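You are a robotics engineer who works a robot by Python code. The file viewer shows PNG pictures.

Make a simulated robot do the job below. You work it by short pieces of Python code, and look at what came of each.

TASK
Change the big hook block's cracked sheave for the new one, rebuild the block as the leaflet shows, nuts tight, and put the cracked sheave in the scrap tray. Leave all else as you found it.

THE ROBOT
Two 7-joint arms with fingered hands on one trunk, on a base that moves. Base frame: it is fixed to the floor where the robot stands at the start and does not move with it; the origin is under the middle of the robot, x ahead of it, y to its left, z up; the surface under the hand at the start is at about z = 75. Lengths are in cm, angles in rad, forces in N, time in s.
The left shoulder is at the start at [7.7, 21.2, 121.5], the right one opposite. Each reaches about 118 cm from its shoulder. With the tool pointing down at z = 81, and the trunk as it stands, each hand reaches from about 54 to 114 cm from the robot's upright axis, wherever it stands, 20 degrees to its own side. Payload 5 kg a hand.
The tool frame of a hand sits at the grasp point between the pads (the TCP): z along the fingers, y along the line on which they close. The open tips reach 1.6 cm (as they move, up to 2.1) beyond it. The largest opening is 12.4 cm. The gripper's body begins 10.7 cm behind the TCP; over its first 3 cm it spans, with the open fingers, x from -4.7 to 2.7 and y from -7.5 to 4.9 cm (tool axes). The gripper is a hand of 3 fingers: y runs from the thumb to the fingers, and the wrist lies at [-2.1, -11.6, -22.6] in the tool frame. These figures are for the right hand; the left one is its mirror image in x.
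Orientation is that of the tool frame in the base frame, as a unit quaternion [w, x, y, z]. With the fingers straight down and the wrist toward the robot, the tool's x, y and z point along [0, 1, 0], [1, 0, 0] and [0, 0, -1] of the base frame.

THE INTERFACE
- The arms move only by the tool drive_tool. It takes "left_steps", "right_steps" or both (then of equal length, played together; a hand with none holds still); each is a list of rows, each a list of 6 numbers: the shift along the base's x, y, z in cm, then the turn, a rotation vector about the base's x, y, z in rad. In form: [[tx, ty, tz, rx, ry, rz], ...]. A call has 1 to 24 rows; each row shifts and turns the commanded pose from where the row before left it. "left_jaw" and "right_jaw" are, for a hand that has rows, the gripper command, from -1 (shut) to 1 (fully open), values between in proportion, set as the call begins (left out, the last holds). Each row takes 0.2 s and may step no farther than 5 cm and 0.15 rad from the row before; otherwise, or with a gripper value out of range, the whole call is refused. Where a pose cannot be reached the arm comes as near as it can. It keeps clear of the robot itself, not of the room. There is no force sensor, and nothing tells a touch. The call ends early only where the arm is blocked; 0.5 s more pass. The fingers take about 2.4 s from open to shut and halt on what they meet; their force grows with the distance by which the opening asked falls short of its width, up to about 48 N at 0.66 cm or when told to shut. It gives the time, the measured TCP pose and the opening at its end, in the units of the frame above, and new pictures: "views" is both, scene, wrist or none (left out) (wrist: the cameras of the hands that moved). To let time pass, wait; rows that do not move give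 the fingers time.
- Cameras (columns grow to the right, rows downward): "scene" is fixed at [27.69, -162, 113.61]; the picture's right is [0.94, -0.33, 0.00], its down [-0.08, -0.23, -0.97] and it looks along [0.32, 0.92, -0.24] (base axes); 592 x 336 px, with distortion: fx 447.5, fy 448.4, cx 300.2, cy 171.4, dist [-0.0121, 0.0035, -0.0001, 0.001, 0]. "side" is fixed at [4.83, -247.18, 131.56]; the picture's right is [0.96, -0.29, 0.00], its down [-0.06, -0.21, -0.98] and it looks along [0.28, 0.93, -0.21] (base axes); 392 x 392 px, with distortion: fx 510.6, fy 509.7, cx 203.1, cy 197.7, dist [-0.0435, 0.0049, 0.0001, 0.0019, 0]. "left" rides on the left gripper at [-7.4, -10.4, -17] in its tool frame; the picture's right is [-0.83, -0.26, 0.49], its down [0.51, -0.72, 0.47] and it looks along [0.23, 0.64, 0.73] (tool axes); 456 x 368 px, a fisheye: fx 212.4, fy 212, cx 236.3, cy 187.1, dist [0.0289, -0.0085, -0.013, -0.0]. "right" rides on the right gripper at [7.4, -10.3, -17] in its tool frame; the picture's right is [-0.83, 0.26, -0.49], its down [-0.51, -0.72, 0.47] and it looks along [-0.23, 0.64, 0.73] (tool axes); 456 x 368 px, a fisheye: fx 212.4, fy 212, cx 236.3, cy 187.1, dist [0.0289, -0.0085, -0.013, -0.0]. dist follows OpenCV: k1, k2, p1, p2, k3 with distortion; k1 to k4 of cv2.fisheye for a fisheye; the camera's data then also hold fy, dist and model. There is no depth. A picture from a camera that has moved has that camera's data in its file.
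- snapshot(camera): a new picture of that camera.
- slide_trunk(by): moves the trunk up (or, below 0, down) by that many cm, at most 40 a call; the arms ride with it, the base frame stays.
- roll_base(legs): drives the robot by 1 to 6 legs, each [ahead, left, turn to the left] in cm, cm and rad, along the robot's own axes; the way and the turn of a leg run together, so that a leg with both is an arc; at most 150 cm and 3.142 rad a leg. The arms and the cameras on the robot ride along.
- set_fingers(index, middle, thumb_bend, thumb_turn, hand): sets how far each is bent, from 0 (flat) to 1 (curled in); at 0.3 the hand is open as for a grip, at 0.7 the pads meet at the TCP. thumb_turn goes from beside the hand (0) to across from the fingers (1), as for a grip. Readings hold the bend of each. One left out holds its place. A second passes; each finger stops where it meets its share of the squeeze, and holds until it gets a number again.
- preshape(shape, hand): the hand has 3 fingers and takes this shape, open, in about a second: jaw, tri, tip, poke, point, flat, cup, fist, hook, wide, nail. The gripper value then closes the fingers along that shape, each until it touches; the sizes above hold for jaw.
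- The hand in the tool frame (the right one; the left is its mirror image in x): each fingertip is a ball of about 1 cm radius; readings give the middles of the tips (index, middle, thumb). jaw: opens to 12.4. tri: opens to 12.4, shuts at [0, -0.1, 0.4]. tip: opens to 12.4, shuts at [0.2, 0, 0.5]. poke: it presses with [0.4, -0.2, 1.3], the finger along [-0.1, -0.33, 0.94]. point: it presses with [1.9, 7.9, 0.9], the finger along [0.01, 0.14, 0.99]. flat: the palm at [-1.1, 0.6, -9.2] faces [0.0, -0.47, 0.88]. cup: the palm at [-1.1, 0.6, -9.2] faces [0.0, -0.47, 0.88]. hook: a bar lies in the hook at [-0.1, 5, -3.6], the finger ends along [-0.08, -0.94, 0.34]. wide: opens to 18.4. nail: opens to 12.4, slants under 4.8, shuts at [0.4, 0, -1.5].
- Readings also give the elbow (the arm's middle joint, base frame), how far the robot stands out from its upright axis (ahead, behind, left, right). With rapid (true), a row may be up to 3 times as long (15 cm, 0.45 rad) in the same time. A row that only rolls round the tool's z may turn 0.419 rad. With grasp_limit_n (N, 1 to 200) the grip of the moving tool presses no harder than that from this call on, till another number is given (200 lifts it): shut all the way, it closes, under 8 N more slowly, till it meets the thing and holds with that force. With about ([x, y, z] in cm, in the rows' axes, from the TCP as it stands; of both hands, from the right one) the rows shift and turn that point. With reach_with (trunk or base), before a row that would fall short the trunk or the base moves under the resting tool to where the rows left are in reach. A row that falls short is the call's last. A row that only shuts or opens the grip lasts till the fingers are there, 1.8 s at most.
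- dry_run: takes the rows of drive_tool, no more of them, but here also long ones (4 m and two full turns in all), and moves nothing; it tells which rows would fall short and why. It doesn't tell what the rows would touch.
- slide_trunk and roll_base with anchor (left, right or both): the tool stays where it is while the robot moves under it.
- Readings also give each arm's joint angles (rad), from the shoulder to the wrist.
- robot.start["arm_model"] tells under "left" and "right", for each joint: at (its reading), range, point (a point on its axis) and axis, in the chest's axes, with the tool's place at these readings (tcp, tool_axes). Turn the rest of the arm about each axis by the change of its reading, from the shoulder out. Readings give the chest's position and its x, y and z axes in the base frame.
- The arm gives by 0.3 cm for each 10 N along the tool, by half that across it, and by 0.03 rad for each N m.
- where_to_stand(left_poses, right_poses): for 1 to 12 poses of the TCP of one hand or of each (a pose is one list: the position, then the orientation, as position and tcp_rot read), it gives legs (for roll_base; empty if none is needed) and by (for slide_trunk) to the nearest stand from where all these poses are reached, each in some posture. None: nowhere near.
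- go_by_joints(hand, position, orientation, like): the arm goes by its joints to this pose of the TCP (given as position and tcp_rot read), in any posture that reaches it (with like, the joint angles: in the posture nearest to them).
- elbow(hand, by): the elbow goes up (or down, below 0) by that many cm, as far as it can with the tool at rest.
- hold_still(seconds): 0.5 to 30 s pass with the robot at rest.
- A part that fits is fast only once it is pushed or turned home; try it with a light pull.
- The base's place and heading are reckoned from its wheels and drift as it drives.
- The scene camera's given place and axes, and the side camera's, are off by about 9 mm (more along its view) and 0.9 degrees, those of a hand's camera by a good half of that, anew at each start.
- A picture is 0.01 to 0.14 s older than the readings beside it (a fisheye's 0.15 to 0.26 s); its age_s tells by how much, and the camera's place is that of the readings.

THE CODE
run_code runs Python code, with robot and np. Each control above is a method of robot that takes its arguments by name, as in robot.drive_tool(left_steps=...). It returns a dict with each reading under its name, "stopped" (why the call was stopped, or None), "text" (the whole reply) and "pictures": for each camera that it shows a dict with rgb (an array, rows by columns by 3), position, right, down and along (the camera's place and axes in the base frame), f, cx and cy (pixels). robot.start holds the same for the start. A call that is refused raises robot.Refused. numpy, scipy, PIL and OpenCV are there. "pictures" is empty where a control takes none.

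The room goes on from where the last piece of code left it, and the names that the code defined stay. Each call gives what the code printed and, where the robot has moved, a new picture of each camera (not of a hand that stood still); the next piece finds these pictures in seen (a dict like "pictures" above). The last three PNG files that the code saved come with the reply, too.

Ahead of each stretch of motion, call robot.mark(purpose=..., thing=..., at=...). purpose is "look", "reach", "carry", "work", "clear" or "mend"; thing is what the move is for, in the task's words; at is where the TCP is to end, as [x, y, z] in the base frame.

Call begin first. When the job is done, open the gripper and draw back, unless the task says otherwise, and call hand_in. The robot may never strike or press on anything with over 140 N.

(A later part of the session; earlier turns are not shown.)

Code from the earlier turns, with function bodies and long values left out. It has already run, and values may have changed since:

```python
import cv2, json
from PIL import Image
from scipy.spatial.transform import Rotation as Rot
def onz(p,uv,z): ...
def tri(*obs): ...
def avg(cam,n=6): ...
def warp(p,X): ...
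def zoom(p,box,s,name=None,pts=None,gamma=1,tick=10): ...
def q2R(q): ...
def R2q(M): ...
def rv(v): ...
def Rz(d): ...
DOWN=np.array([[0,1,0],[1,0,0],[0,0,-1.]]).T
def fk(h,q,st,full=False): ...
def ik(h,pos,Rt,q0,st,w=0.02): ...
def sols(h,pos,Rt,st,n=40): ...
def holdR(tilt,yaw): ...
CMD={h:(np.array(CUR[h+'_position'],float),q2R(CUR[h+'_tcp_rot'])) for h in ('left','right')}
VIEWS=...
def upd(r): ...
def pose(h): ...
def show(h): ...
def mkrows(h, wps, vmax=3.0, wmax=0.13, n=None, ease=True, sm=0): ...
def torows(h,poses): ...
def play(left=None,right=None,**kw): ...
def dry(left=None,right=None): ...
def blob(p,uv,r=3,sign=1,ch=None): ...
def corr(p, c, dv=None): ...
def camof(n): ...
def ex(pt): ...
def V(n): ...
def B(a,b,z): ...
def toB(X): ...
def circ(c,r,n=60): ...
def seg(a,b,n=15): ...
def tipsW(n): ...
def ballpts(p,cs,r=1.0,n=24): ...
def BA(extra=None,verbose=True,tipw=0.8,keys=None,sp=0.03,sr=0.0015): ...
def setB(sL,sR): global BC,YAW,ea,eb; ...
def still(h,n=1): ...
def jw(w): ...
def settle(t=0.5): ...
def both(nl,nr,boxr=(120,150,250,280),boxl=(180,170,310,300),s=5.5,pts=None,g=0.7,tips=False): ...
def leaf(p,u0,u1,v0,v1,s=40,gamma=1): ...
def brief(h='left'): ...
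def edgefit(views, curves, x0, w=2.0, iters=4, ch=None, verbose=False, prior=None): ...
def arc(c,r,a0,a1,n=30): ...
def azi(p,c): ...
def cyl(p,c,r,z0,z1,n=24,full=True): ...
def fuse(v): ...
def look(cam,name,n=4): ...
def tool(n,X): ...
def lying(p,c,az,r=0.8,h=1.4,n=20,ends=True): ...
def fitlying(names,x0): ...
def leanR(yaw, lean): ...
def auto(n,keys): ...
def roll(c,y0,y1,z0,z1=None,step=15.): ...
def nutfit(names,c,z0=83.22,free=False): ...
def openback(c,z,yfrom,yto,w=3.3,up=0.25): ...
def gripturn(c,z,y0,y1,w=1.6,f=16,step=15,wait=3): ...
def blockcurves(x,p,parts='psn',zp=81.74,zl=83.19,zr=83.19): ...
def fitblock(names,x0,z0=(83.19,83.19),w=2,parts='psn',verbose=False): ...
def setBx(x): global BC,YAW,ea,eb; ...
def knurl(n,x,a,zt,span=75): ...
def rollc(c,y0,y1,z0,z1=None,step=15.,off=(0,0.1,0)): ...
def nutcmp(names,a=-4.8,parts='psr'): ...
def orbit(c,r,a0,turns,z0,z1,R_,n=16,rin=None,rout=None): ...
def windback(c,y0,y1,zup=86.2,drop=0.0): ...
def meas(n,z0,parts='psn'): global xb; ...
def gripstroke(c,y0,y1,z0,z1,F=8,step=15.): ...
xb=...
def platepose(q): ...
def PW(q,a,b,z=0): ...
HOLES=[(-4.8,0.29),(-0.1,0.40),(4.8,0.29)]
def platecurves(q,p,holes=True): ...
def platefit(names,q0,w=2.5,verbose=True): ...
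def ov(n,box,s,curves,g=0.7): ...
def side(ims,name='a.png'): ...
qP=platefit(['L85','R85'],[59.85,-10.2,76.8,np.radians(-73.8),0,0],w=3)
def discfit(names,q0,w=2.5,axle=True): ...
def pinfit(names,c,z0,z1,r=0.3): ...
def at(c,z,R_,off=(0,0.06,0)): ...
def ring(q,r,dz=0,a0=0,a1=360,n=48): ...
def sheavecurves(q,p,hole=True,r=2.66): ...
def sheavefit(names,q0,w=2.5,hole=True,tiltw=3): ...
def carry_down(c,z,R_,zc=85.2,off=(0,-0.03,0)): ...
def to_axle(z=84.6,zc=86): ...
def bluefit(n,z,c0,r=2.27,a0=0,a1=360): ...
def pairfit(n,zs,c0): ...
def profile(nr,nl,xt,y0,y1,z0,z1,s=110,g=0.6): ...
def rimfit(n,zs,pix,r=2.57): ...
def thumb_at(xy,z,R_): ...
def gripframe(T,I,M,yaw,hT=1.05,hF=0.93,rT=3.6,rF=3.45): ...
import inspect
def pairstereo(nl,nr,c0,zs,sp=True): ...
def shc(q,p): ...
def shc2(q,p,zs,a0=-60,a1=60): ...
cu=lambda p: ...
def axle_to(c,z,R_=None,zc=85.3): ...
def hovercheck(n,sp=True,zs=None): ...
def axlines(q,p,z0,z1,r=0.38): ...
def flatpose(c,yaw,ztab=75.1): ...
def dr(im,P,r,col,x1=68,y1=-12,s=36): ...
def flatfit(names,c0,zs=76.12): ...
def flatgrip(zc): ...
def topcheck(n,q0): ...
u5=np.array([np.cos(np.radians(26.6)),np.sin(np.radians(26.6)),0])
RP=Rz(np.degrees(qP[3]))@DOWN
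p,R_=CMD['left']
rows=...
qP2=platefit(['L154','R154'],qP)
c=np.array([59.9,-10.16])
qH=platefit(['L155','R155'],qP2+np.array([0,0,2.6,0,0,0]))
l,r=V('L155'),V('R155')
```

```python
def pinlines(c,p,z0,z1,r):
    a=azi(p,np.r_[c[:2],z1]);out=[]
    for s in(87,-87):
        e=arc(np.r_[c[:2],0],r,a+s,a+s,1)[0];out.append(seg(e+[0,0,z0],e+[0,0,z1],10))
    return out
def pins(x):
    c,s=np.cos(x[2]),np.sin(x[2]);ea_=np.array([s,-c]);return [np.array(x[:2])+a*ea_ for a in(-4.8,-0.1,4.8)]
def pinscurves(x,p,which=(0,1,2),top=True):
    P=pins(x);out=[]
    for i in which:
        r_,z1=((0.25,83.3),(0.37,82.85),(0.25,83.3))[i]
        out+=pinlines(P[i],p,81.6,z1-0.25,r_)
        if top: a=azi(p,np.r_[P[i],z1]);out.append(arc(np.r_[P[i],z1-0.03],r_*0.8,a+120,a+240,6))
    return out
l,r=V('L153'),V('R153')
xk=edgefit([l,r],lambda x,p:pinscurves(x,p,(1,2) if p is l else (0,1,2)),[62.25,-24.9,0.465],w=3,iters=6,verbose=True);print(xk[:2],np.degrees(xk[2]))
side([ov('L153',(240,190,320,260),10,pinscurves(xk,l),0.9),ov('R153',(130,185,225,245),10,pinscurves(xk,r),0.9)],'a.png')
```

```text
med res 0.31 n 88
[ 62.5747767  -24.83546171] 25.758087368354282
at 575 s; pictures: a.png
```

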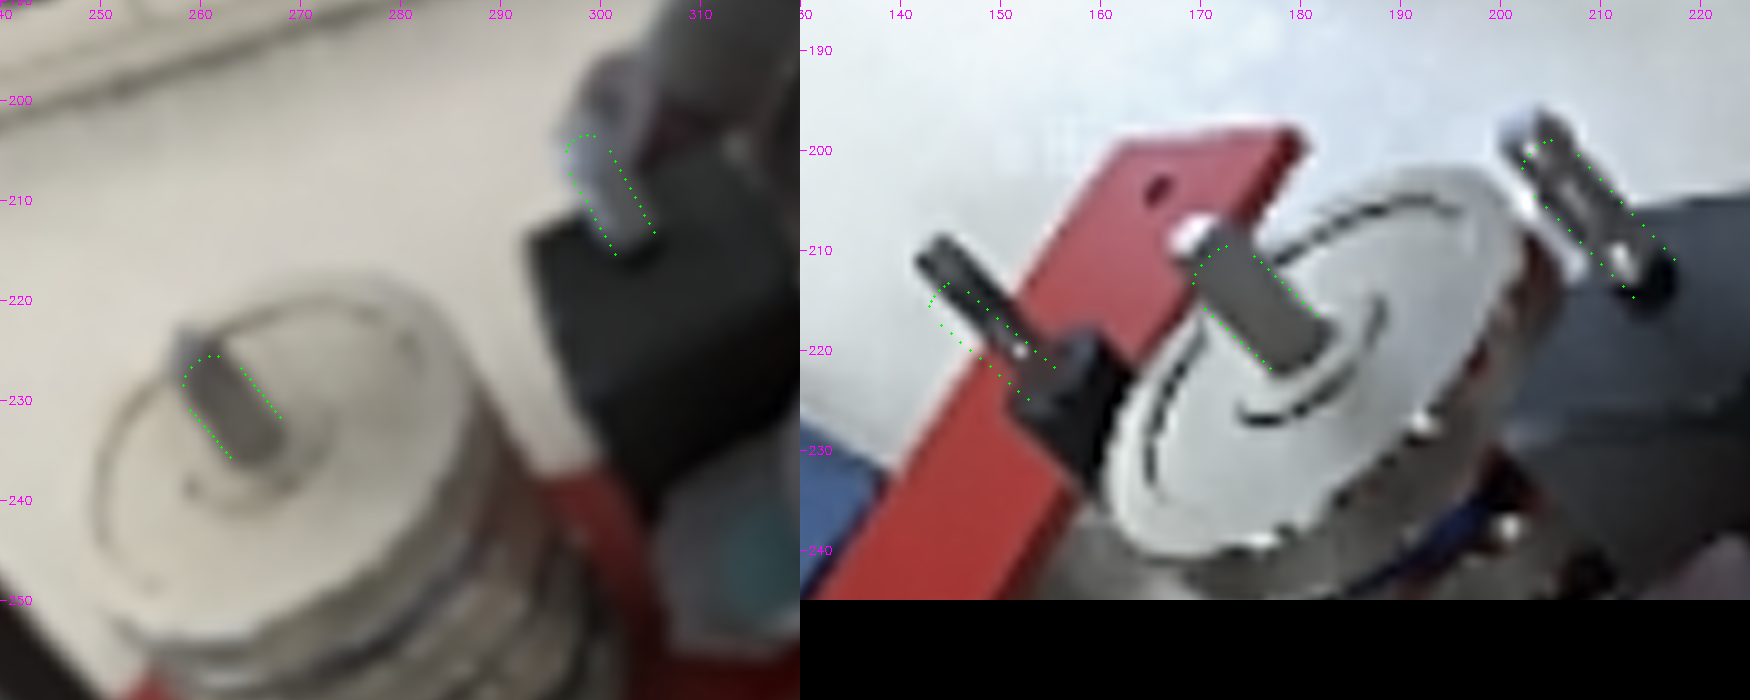

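```python
p,R_=CMD['left']
yh=np.degrees(qP[3])+(26.3-np.degrees(qH[3]));R6=Rz(yh)@DOWN
HP=R_.T@(qH[:3]-p);print(HP,yh)
t=np.array([62.3,-24.85,84.5])-R6@np.array([HP[0],HP[1],0.2])
rows=mkrows('left',[(np.r_[p[:2],83.5],Rz(-62)@DOWN),(np.r_[60.3,-13,85.6],Rz(-25)@DOWN),(np.r_[61.2,-19,85.7],Rz(15)@DOWN),(t+[-0.3,1.5,0.8],R6),(t,R6)],vmax=2,wmax=0.12,sm=1)
dry(left=rows)
play(left=rows);settle(0.6);brief()
look('left','L156');look('right','R156')
l,r=V('L156'),V('R156')
qH=platefit(['L156','R156'],np.array([62.3,-24.85,84.5,np.radians(26.3),0,0]))
side([ov('L156',(190,150,330,290),6,platecurves(qH,l),0.8),ov('R156',(110,150,240,280),6.5,platecurves(qH,r),0.8)],'a.png')
```

```text
[-0.05630699 -0.11087835  0.21178469] 25.917386871045423
every row is in reach
left fingertips at the last pose, as now bent (base frame): [[66.2, -24.3, 84.2], [65.1, -22.1, 84.2], [58.9, -26.4, 84.3]]
left t 579.6 cmd [ 62.38 -24.75  84.7 ] err [-0.08 -0.03  0.21] rot [-0.002  0.004 -0.003] w 5.34 tips [[-1.33, 3.56, 0.61], [1.27, 3.65, 0.45], [-0.03, -3.92, 0.45]]
med res 0.27 n 137
plate [ 62.41 -24.8   84.54] yaw 27.61 tilt [2.1 0.6] holes [array([ 60.19, -20.55,  84.72]), array([ 62.37, -24.71,  84.54]), array([ 64.63, -29.05,  84.36])]
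at 580 s; pictures: scene, left, side, a.png
```

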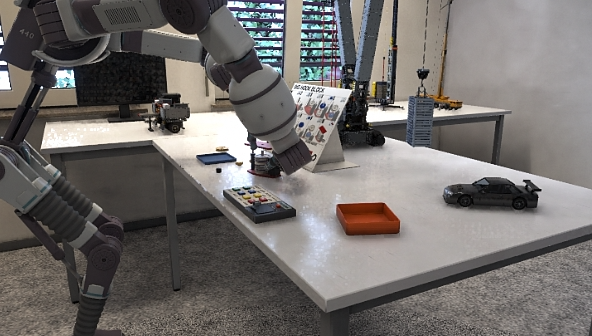

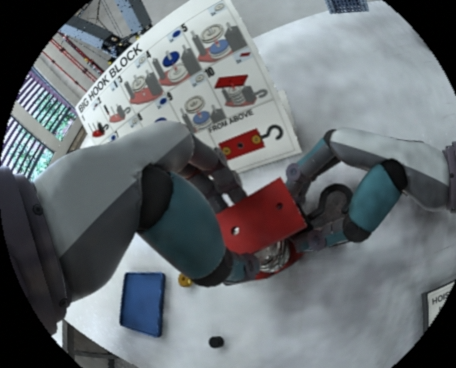

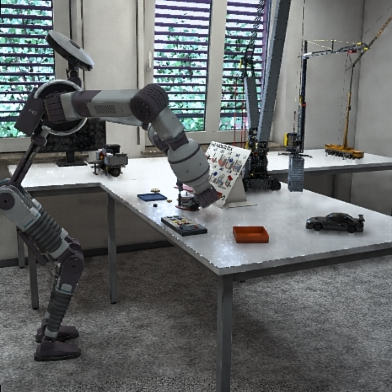

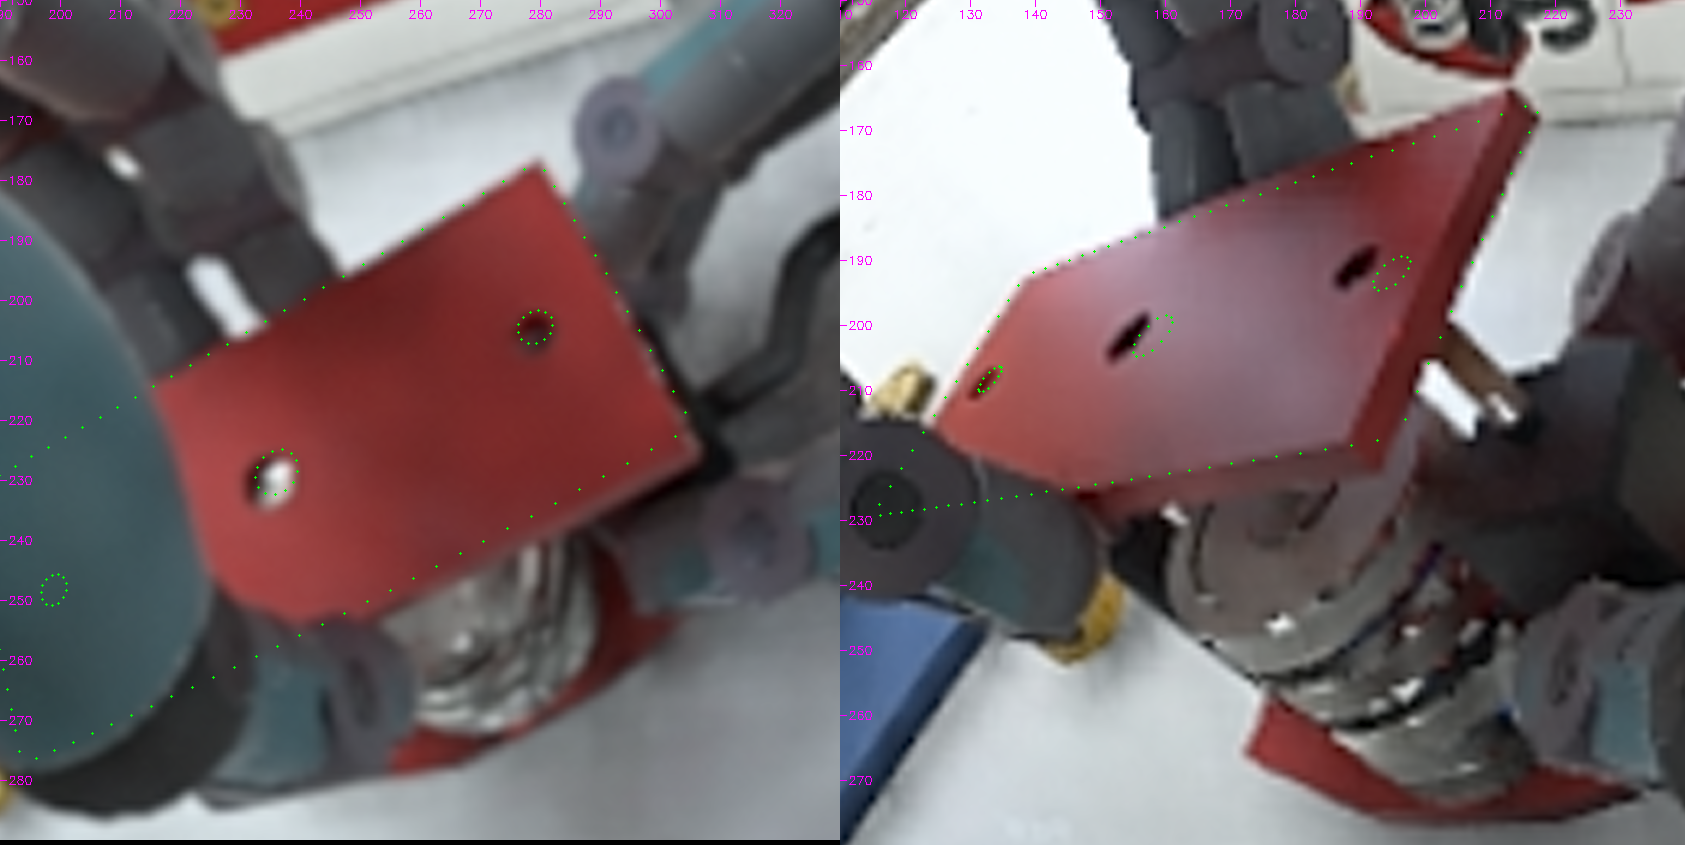

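```python
ims=[]
for n in ['R129','R146','R152','R153','R154','R156']:
    im=zoom(V(n),(130,185,250,290),4.6,gamma=0.8);cv2.putText(im,n,(30,40),0,0.8,(255,255,0),2);ims.append(im)
    print(n,VIEWS[n]['tp'].round(2),np.degrees(Rot.from_matrix(VIEWS[n]['tR']@VIEWS['R129']['tR'].T).as_rotvec()).round(2),VIEWS[n]['tips'])
Image.fromarray(np.vstack([np.hstack(ims[:3]),np.hstack(ims[3:])])).save('a.png')
```

```text
R129 [ 64.61 -29.18  78.65] [0. 0. 0.] [[0.5, 1.99, 0.36], [-1.63, 2.02, 0.39], [-0.14, -2.4, 0.27]]
R146 [ 64.65 -29.15  78.68] [-0.05  0.1   0.06] [[0.59, 1.98, 0.5], [-1.57, 2.02, 0.52], [-0.19, -2.39, 0.29]]
R152 [ 64.63 -29.07  78.6 ] [-0.16  0.22  0.06] [[0.92, 1.94, 0.45], [-1.58, 2.05, 0.52], [-0.02, -2.42, 0.29]]
R153 [ 64.64 -29.22  78.69] [ 0.01 -0.1  -0.01] [[0.82, 1.89, 0.48], [-1.49, 1.91, 0.52], [0.29, -2.36, 0.27]]
R154 [ 64.6  -29.17  78.7 ] [0.   0.03 0.06] [[0.9, 1.91, 0.48], [-1.33, 2.09, 0.54], [-0.13, -2.4, 0.33]]
R156 [ 64.63 -29.21  78.61] [-0.12 -0.01  0.11] [[1.15, 2.04, 0.48], [-1.42, 2.11, 0.48], [-0.08, -2.29, 0.36]]
at 580 s; pictures: a.png
```

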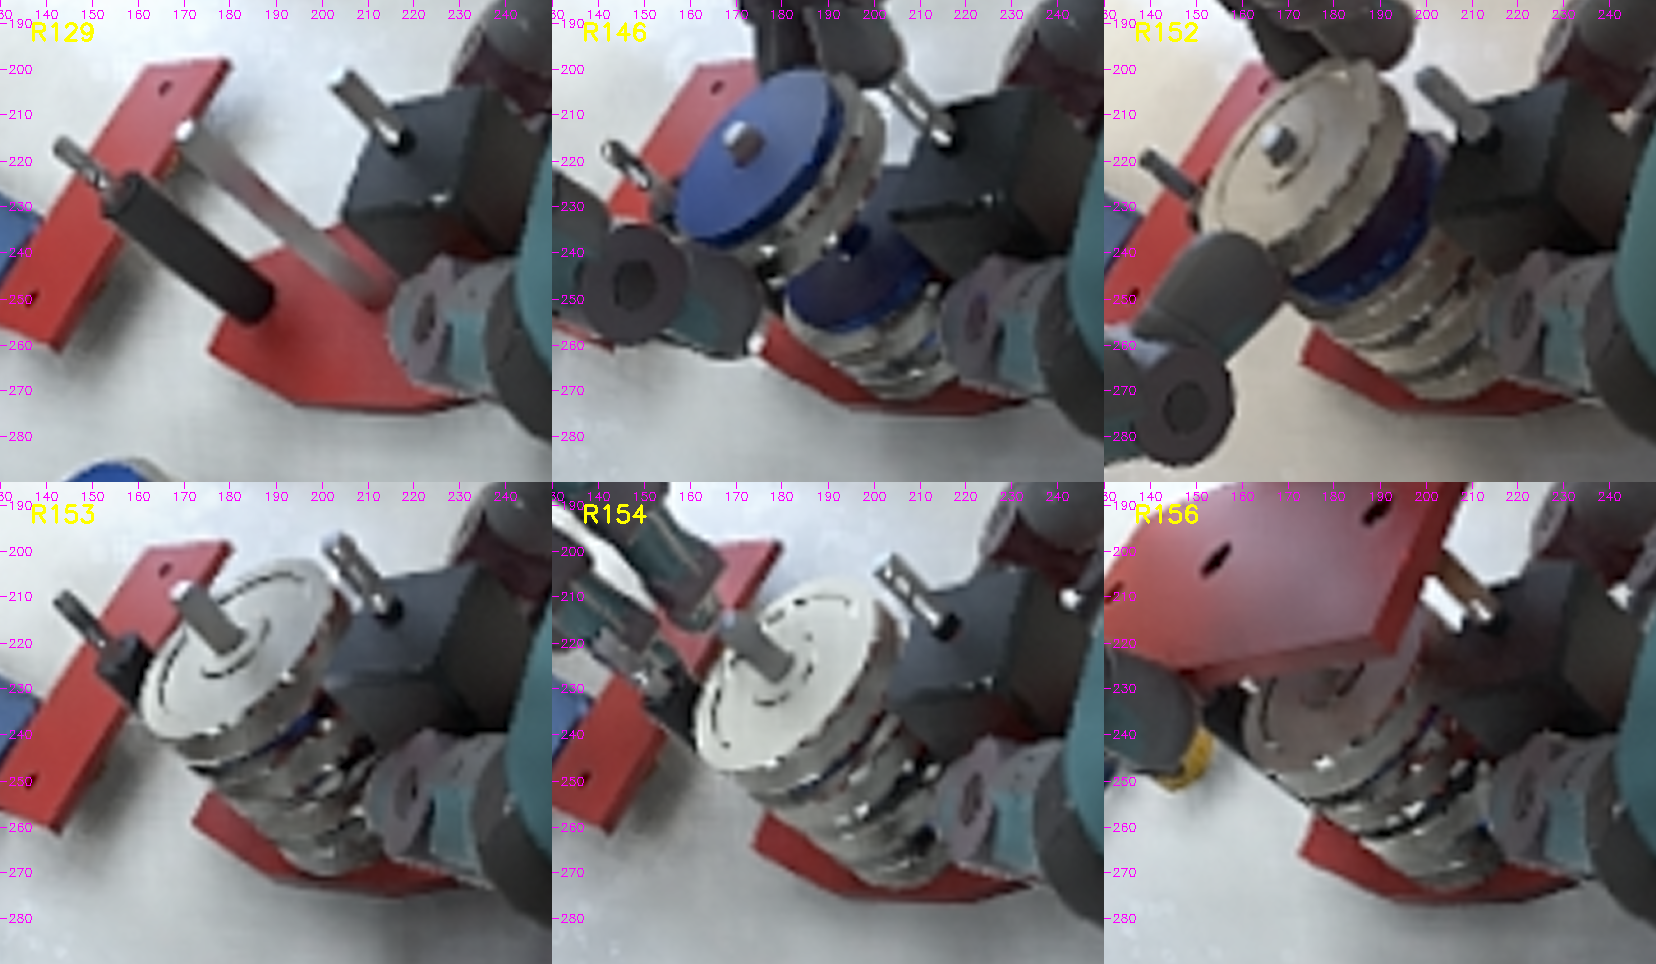

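```python
side([zoom(V('R129'),(135,195,245,285),8,gamma=0.8),zoom(V('R156'),(135,195,245,285),8,gamma=0.8)],'a.png')
side([zoom(V('L136'),(235,195,325,285),9,gamma=0.8),zoom(V('L156'),(235,195,325,285),9,gamma=0.8)],'b.png')
side([zoom(V('L139'),(205,115,315,205),8,gamma=0.8),zoom(V('L147'),(220,130,330,220),8,gamma=0.8)],'c.png')
```

```text
at 580 s; pictures: a.png, b.png, c.png
```

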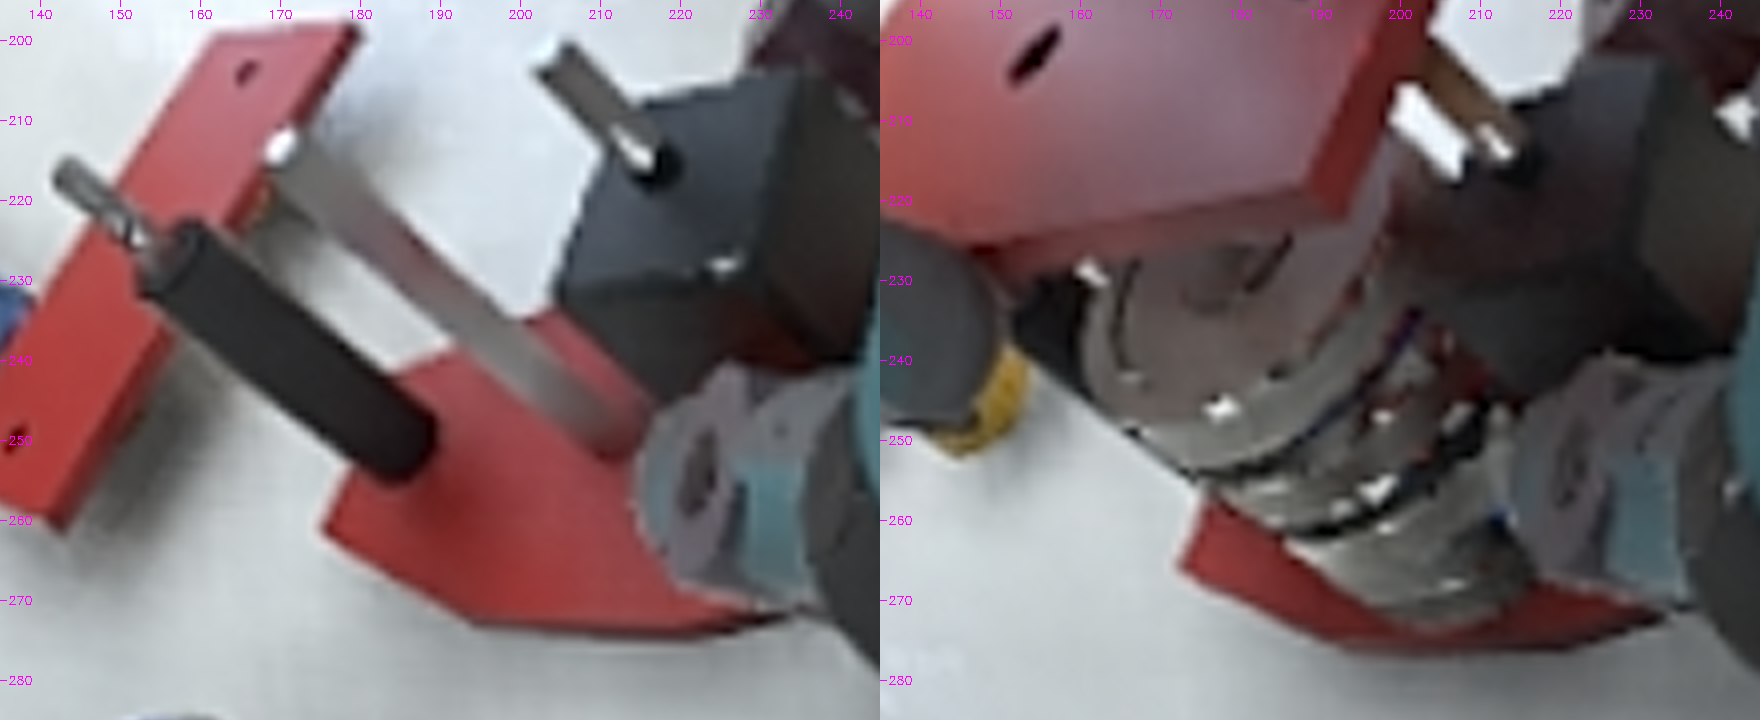

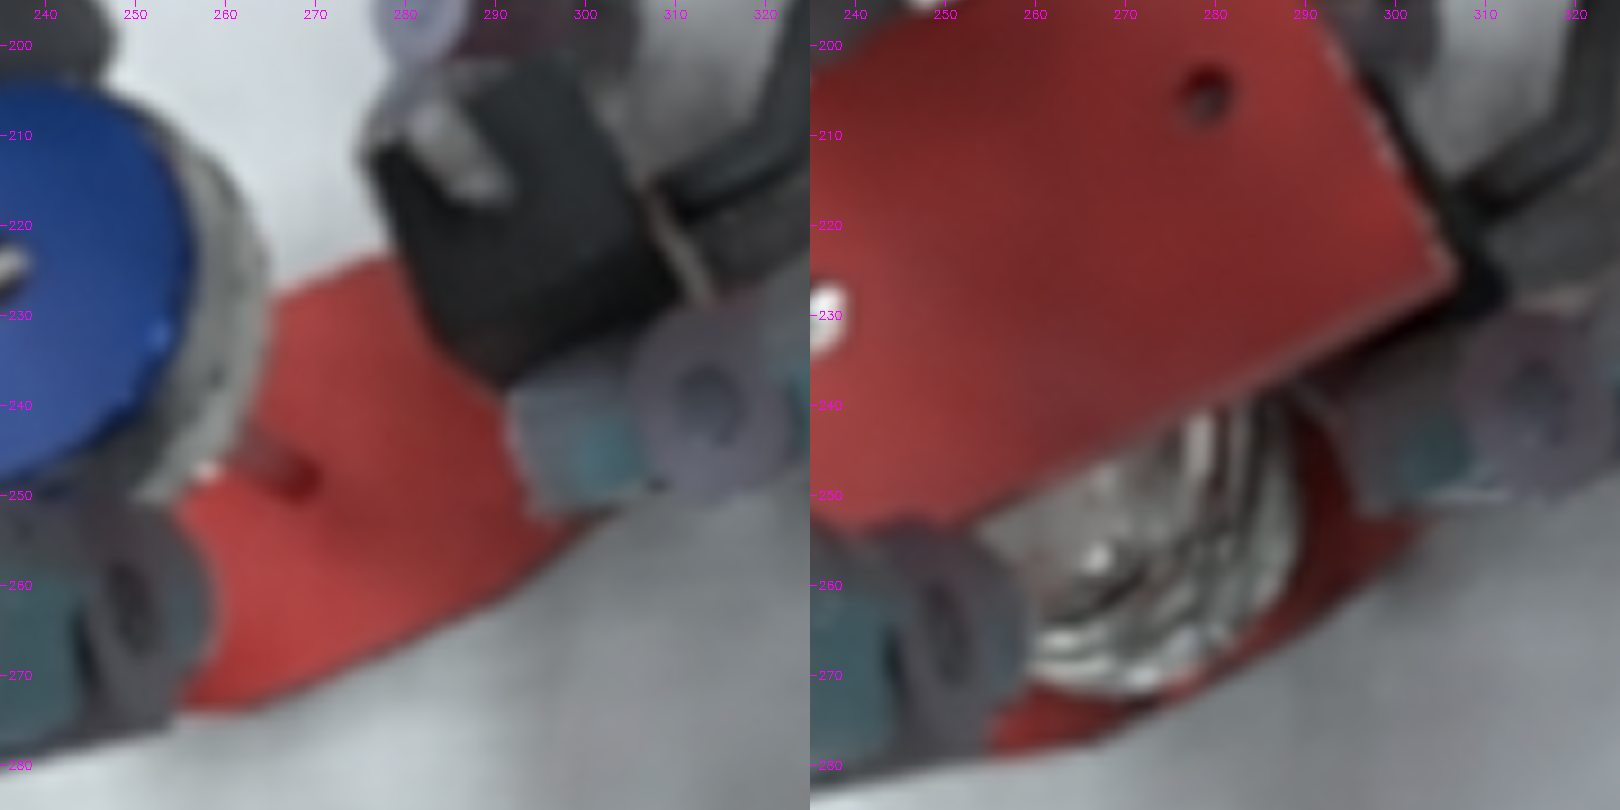

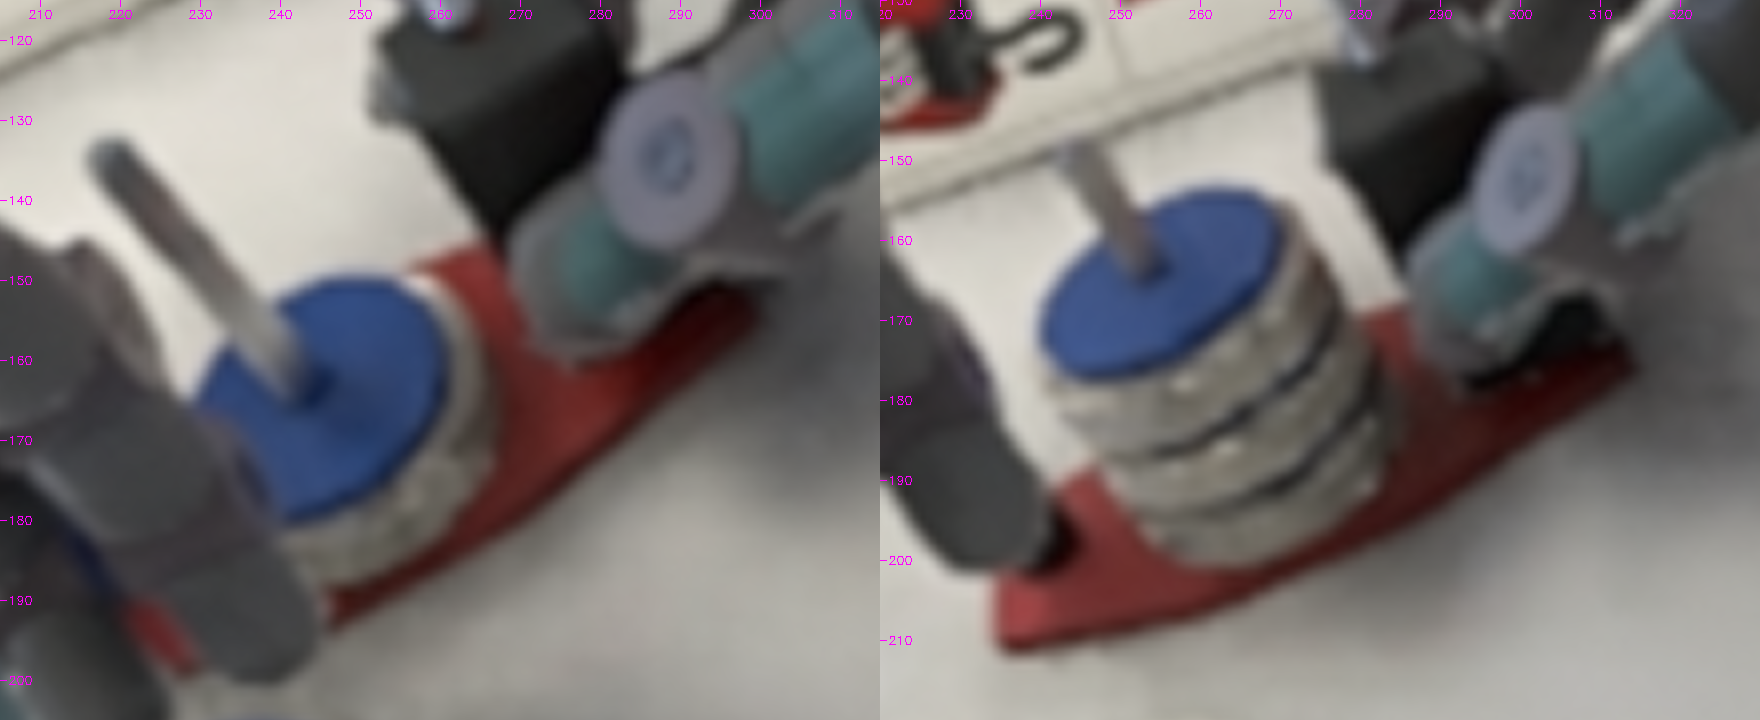

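```python
def BW(x,a,b,z):
    # x: cx,cy,yaw,dz,rx,ry (tilts about the block's b and -a axes at table level)
    M=Rz(np.degrees(x[2]))@rv([x[4],x[5],0]);return np.array([x[0],x[1],75.1+x[3]])+M@np.array([b,-a,z-75.1])
def pinl(x,p,a,z0,z1,r,sides=(87,-87),n=10):
    c=BW(x,a,0,z1);az=azi(p,c);out=[]
    for s in sides:
        o=r*np.array([np.cos(np.radians(az+s)),np.sin(np.radians(az+s)),0]);out.append(seg(BW(x,a,0,z0)+o,BW(x,a,0,z1)+o,n))
    return out
def ptop(x,p,a,z,r):
    c=BW(x,a,0,z);az=azi(p,c);return [arc(c,r,az+125,az+235,6)]
def lerp(A,B_,f0,f1,n=14): return seg(A+(B_-A)*f0,A+(B_-A)*f1,n)
def basec(x,m,p,isR):
    zb,zt=75.12,75.68
    V0=lambda z:BW(x,-m[0],-m[1],z);V1=lambda z:BW(x,-m[2],-m[3],z);V2=lambda z:BW(x,m[2],-m[3],z);V3=lambda z:BW(x,m[0],-m[1],z)
    if isR: return [lerp(V0(zt),BW(x,-m[0],0,zt),0.1,0.75,8),lerp(V0(zt),V1(zt),0.1,0.85),lerp(V1(zb),V2(zb),0.1,0.9),lerp(V2(zb),V3(zb),0.1,0.4,8)]
    return [lerp(V0(zt),V1(zt),0.72,0.95,6),lerp(V1(zb),V2(zb),0.1,0.9),lerp(V2(zb),V3(zb),0.1,0.45,8)]
r0,r1_,l0=V('R129'),V('R136'),V('L136')
for px,z in(((175,261),75.68),((194.5,273),75.4),((222,274.3),75.12)): print(toB(onz(r0,np.array(px,float),z)))
def refc(q,p):
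    x=np.r_[q[:3],0,0,0];m=q[3:7]
    if p is l0: return basec(x,m,p,False)+pinl(x,p,-0.1,75.9,77.3,0.37,n=6)+pinl(x,p,4.8,81.5,82.8,0.25,n=6)
    out=basec(x,m,p,True)+pinl(x,p,4.8,81.7,83.1,0.25)+ptop(x,p,4.8,q[7],0.23)+pinl(x,p,-0.1,76.3,81.2,0.37)+pinl(x,p,-4.8,76.3,80.5,q[8])
    if p is r0: out+=pinl(x,p,-4.8,81.7,83.1,0.25)+ptop(x,p,-4.8,q[7],0.23)+ptop(x,p,-0.1,q[9],0.27)
    return out
qr=edgefit([r0,r1_,l0],refc,[62.3,-25.05,0.465,6.2,1.9,2.3,3.0,83.3,0.6,82.9],w=3,iters=7,verbose=True);print(qr.round(3),np.degrees(qr[2]))
side([ov('R129',(135,195,245,285),8,refc(qr,r0),0.8),ov('L136',(235,195,325,285),8,refc(qr,l0),0.8)],'a.png')
```

```text
[-5.94 -1.59 75.68]
[-1.84 -3.04 75.4 ]
[ 2.05 -2.95 75.12]
med res 0.24 n 281
[ 62.31  -25.064   0.445   6.08    1.709   2.078   2.941  83.338   0.747
  82.701] 25.51503309691372
at 580 s; pictures: a.png
```

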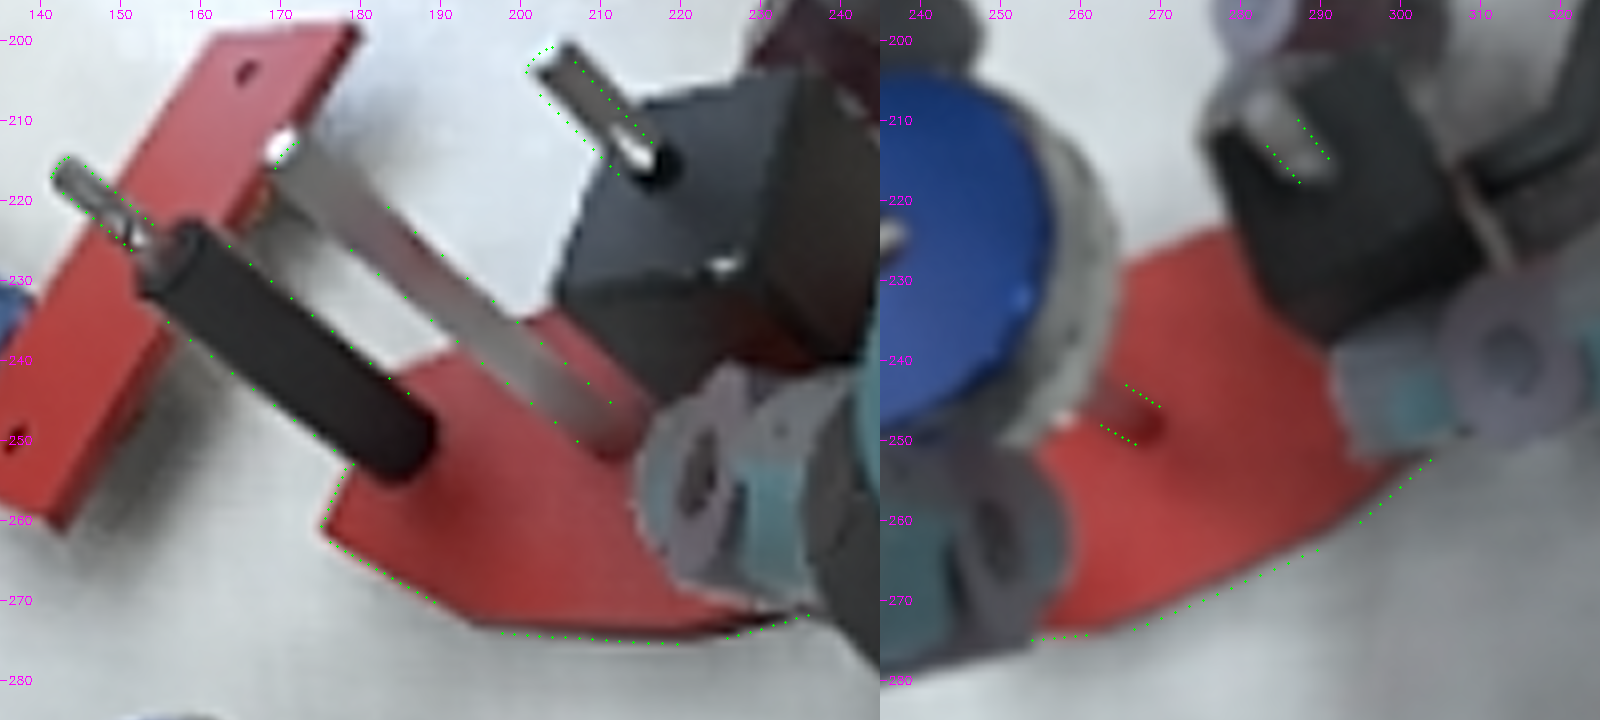

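```python
MB=qr[3:7].copy()
def blocknow(n,x0,stud=(81.7,82.7)):
    l,r=V('L%d'%n),V('R%d'%n)
    def cur(x,p):
        if p is l: return basec(x,MB,p,False)
        c=BW(x,-0.1,0,81.2);az=azi(p,c)
        return basec(x,MB,p,True)+pinl(x,p,4.8,stud[0],stud[1],0.25)+pinl(x,p,-4.8,78.6,80.2,0.747,sides=(-87,),n=8)
    x=edgefit([l,r],cur,x0,w=4,iters=8,verbose=True,prior=lambda x:[x[3]*15,x[4]*60,x[5]*60])
    print('block',x[:2].round(2),'yaw %.2f'%np.degrees(x[2]),'dz %.2f'%x[3],'tilt',np.degrees(x[4:]).round(2),'pins',[BW(x,a,0,83.3).round(2) for a in(-4.8,-0.1,4.8)])
    return x,cur
def platenow(n,q0):
    l,r=V('L%d'%n),V('R%d'%n);t=np.linspace(0,2*np.pi,14)
    def cur(q,p):
        W=lambda a,b,z=0:PW(q,a,b,z);hole=lambda a,r_:np.array([W(a+r_*np.cos(u),r_*np.sin(u)) for u in t])
        if p is l: return [seg(W(-1.5,2.85),W(5.9,2.85),24),seg(W(6.2,-2.6),W(6.2,2.6),14),seg(W(1.5,-2.85,-0.5),W(5.9,-2.85,-0.5),14),hole(-0.1,0.42),hole(4.8,0.31)]
        return [seg(W(-5.9,2.85),W(5.9,2.85),24),seg(W(6.2,-2.6),W(6.2,2.6),14),seg(W(-6.2,-1),W(-6.2,2.6),10),seg(W(2,-2.85),W(5.9,-2.85),14),hole(-4.8,0.31),hole(-0.1,0.42),hole(4.8,0.31)]
    q=edgefit([l,r],cur,q0,w=1.8,iters=6,verbose=True)
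    print('plate',q[:3].round(2),'yaw %.2f'%np.degrees(q[3]),'tilt',np.degrees(q[4:]).round(1),'holes (bottom)',[PW(q,a,0,-0.5).round(2) for a,r_ in HOLES]);return q,cur
l,r=V('L156'),V('R156')
h1=tri((l,np.array([235.2,230.])),(r,np.array([154.3,202.])));h2=tri((l,np.array([278.7,205.5])),(r,np.array([189.3,191.])));print(h1,h2)
d=h2[0]-h1[0];yw=np.arctan2(d[0],-d[1])
qH,cp=platenow(156,np.r_[h1[0]+0.02*d,yw,0,0])
xN,cb=blocknow(156,np.r_[61.95,-25.1,0.50,0,0,0])
side([ov('L156',(205,170,320,285),7.5,cp(qH,l)+cb(xN,l),0.8),ov('R156',(120,160,240,285),7.5,cp(qH,r)+cb(xN,r),0.8)],'a.png')
```

```text
(array([ 62.09, -24.85,  84.86]), [[0.0, 0.2], [0.1, -0.1]]) (array([ 64.3 , -29.2 ,  84.86]), [[-0.0, -0.1], [-0.0, 0.1]])
med res 0.24 n 174
plate [ 62.15 -24.94  84.83] yaw 26.12 tilt [-0.6 -0.3] holes (bottom) [array([ 60.05, -20.64,  84.28]), array([ 62.11, -24.86,  84.33]), array([ 64.27, -29.26,  84.38])]
med res 0.28 n 95
block [ 61.87 -24.5 ] yaw 28.89 dz -0.41 tilt [-0.11  0.05] pins [array([ 59.55, -20.28,  82.88]), array([ 61.82, -24.39,  82.89]), array([ 64.19, -28.69,  82.9 ])]
at 580 s; pictures: a.png
```

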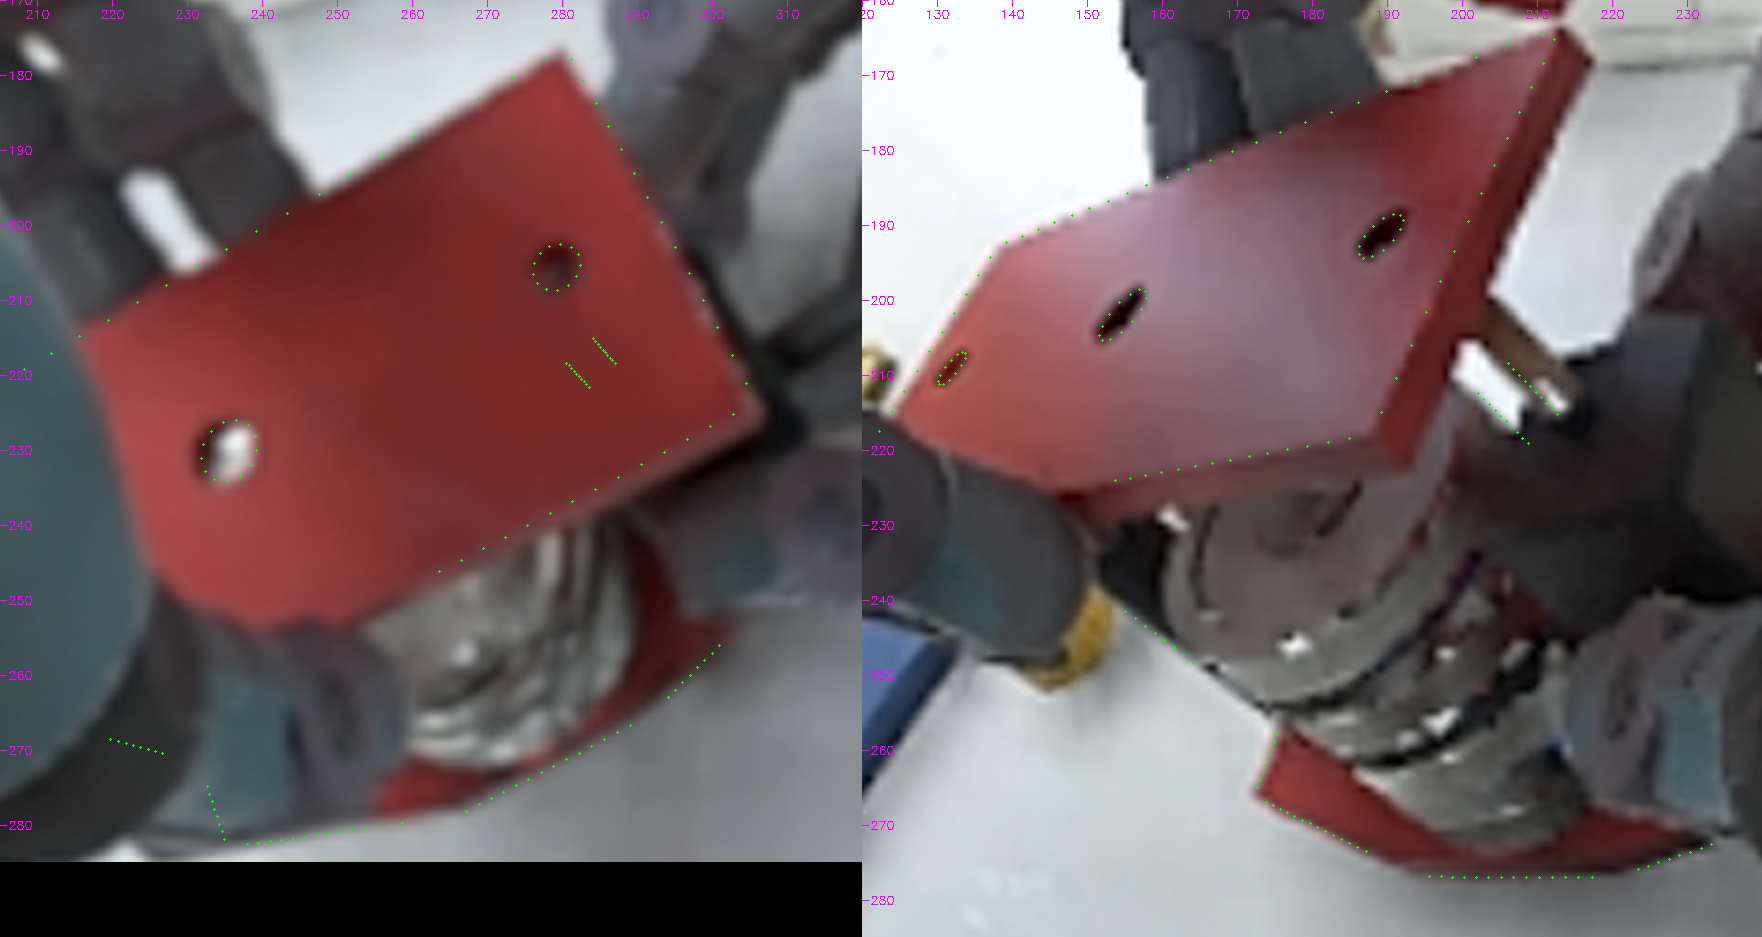

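```python
isL=lambda p:p.get('hand')=='left'
print(isL(V('L156')),isL(V('R156')))
def blocknow(n,x0,stud=(82.0,82.9),w=2.0,wz=60,wt=150):
    l,r=V('L%d'%n),V('R%d'%n)
    def cur(x,p):
        if isL(p): return basec(x,MB,p,False)
        return basec(x,MB,p,True)+pinl(x,p,4.8,stud[0],stud[1],0.25)+pinl(x,p,-4.8,78.6,80.2,0.747,sides=(-87,),n=8)
    x=edgefit([l,r],cur,x0,w=w,iters=6,verbose=True,prior=lambda x:[x[3]*wz,x[4]*wt,x[5]*wt])
    print('block',x[:2].round(2),'yaw %.2f'%np.degrees(x[2]),'dz %.2f'%x[3],'tilt',np.degrees(x[4:]).round(2),'pins',[BW(x,a,0,83.3).round(2) for a in(-4.8,-0.1,4.8)])
    return x,cur
def platenow(n,q0,w=1.8):
    l,r=V('L%d'%n),V('R%d'%n);t=np.linspace(0,2*np.pi,14)
    def cur(q,p):
        W=lambda a,b,z=0:PW(q,a,b,z);hole=lambda a,r_:np.array([W(a+r_*np.cos(u),r_*np.sin(u)) for u in t])
        if isL(p): return [seg(W(-1.5,2.85),W(5.9,2.85),24),seg(W(6.2,-2.6),W(6.2,2.6),14),seg(W(1.5,-2.85,-0.5),W(5.9,-2.85,-0.5),14),hole(-0.1,0.42),hole(4.8,0.31)]
        return [seg(W(-5.9,2.85),W(5.9,2.85),24),seg(W(6.2,-2.6),W(6.2,2.6),14),seg(W(-6.2,-1),W(-6.2,2.6),10),seg(W(2,-2.85),W(5.9,-2.85),14),hole(-4.8,0.31),hole(-0.1,0.42),hole(4.8,0.31)]
    q=edgefit([l,r],cur,q0,w=w,iters=6,verbose=True)
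    print('plate',q[:3].round(2),'yaw %.2f'%np.degrees(q[3]),'tilt',np.degrees(q[4:]).round(1),'holes (bottom)',[PW(q,a,0,-0.5).round(2) for a,r_ in HOLES]);return q,cur
l,r=V('L156'),V('R156')
qH,cp=platenow(156,qH)
for x0 in ([61.95,-25.0,0.51],[62.0,-25.15,0.50]):
    xN,cb=blocknow(156,np.r_[x0,0,0,0])
side([ov('L156',(205,170,320,285),7.5,cp(qH,l)+cb(xN,l)+pinl(xN,l,4.8,81.3,83.3,0.25),0.8),ov('R156',(120,160,240,285),7.5,cp(qH,r)+cb(xN,r)+[arc(BW(xN,-0.1,0,81.17),2.62,0,360,40)],0.8)],'a.png')
```

```text
True False
med res 0.21 n 175
plate [ 62.16 -24.94  84.83] yaw 26.12 tilt [-0.6 -0.3] holes (bottom) [array([ 60.05, -20.63,  84.28]), array([ 62.12, -24.85,  84.33]), array([ 64.28, -29.25,  84.38])]
med res 0.31 n 97
block [ 62.01 -25.07] yaw 30.48 dz -0.00 tilt [0.39 0.03] pins [array([ 59.61, -20.98,  83.33]), array([ 61.99, -25.03,  83.3 ]), array([ 64.48, -29.25,  83.27])]
med res 0.26 n 101
block [ 62.02 -25.07] yaw 30.54 dz -0.00 tilt [0.42 0.04] pins [array([ 59.61, -20.98,  83.33]), array([ 62.  , -25.03,  83.3 ]), array([ 64.49, -29.25,  83.26])]
at 580 s; pictures: a.png
```

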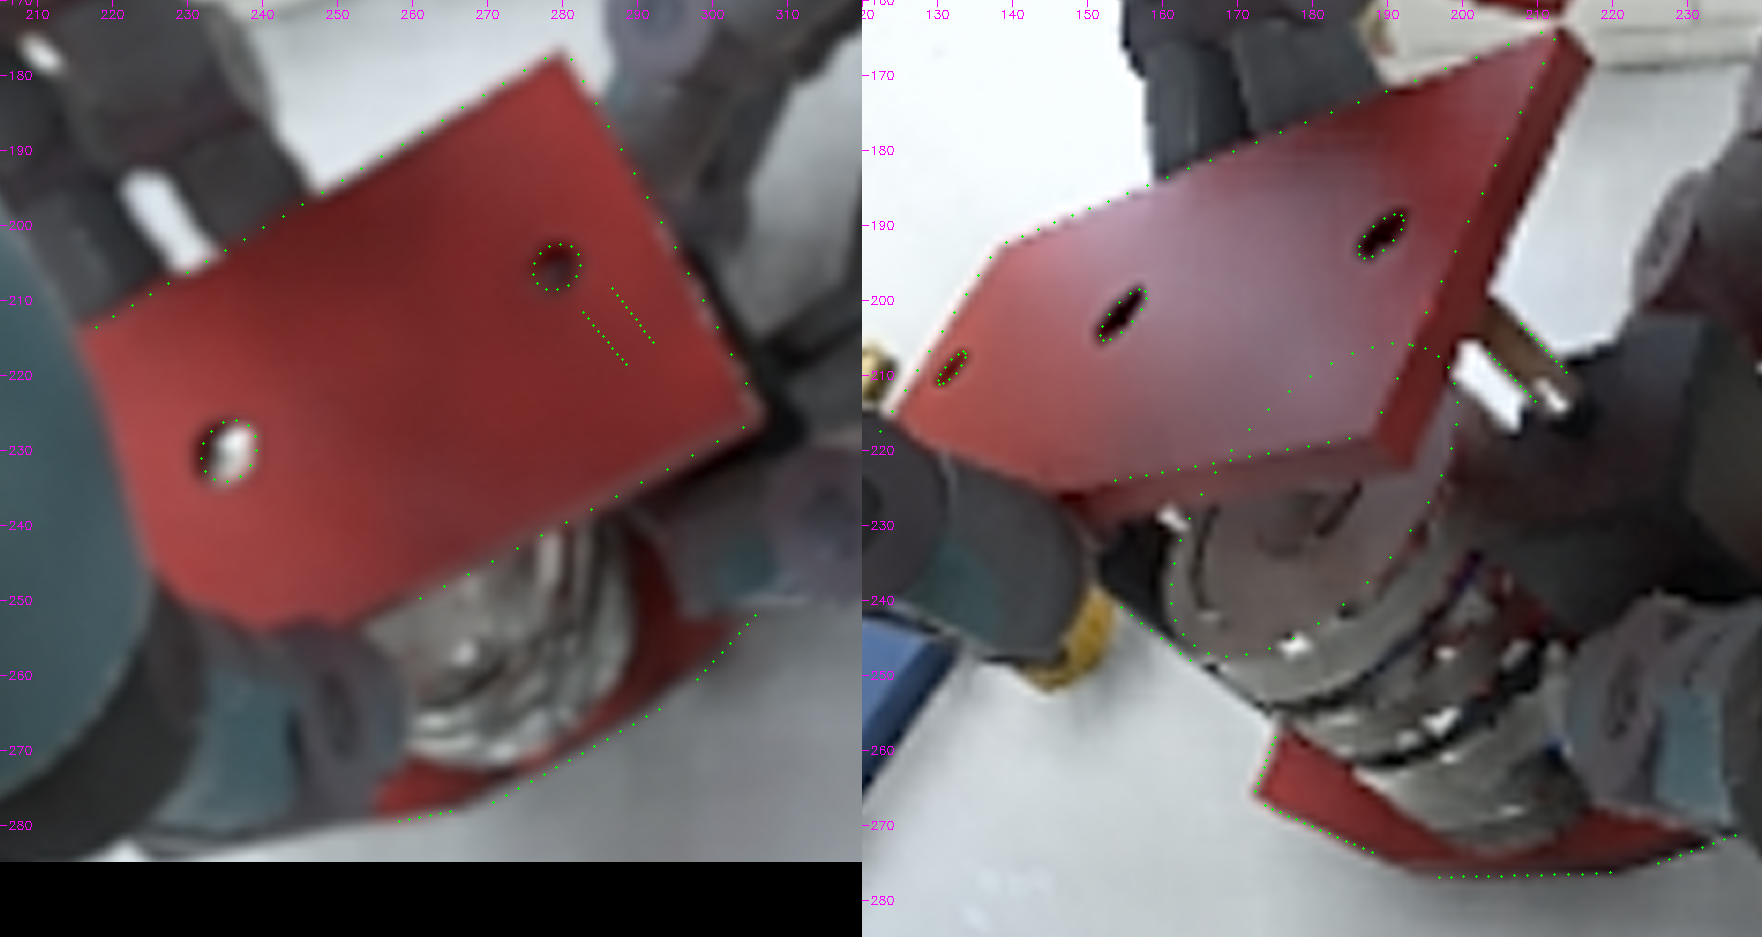

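```python
def platemove(q,x,dz,gain=1.0,n=3):
    p,R_=CMD['left']
    o,M=platepose(q);Mb=Rz(np.degrees(x[2]))
    dR=rv(gain*Rot.from_matrix(Mb@M.T).as_rotvec()*np.array([0.6,0.6,1]))
    tgt=BW(x,0,0,83.3);cur=PW(q,0,0,-0.55);d=np.r_[gain*(tgt-cur)[:2],dz]
    print('shift',d.round(2),'rot',np.degrees(Rot.from_matrix(dR).as_rotvec()).round(2))
    t=cur+d+dR@(p-cur);return mkrows('left',[(t,dR@R_)],n=n)
play(left=platemove(qH,xN,-0.62));settle(0.6);brief()
def platecheck(n,q0,x0):
    look('left','L%d'%n);look('right','R%d'%n);l,r=V('L%d'%n),V('R%d'%n)
    q,cp=platenow(n,q0,w=2.5);x,cb=blocknow(n,x0,stud=(81.6,82.2))
    side([ov('L%d'%n,(205,170,320,285),7.5,cp(q,l)+cb(x,l)+pinl(x,l,4.8,81.3,83.3,0.25),0.8),ov('R%d'%n,(120,160,240,285),7.5,cp(q,r)+cb(x,r),0.8)],'a.png');return q,x
qH,xN=platecheck(157,np.r_[62.03,-25.08,84.2,xN[2],0,0],xN)
```

```text
shift [-0.11 -0.17 -0.62] rot [0.23 0.33 4.43]
left t 581.3 cmd [ 62.25 -24.91  84.08] err [ 0.05 -0.    0.19] rot [ 0.003 -0.005  0.001] w 5.39 tips [[-1.34, 3.66, 0.54], [1.27, 3.65, 0.45], [-0.12, -3.79, 0.33]]
med res 0.30 n 162
plate [ 62.29 -25.06  84.  ] yaw 32.29 tilt [ 3.  -1.2] holes (bottom) [array([ 59.72, -20.99,  83.75]), array([ 62.23, -24.95,  83.5 ]), array([ 64.85, -29.09,  83.24])]
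med res 0.43 n 52
block [ 62.24 -25.1 ] yaw 30.86 dz -0.00 tilt [0.11 0.01] pins [array([ 59.79, -20.99,  83.31]), array([ 62.2 , -25.03,  83.3 ]), array([ 64.71, -29.23,  83.29])]
at 581 s; pictures: scene, left, side, a.png
```

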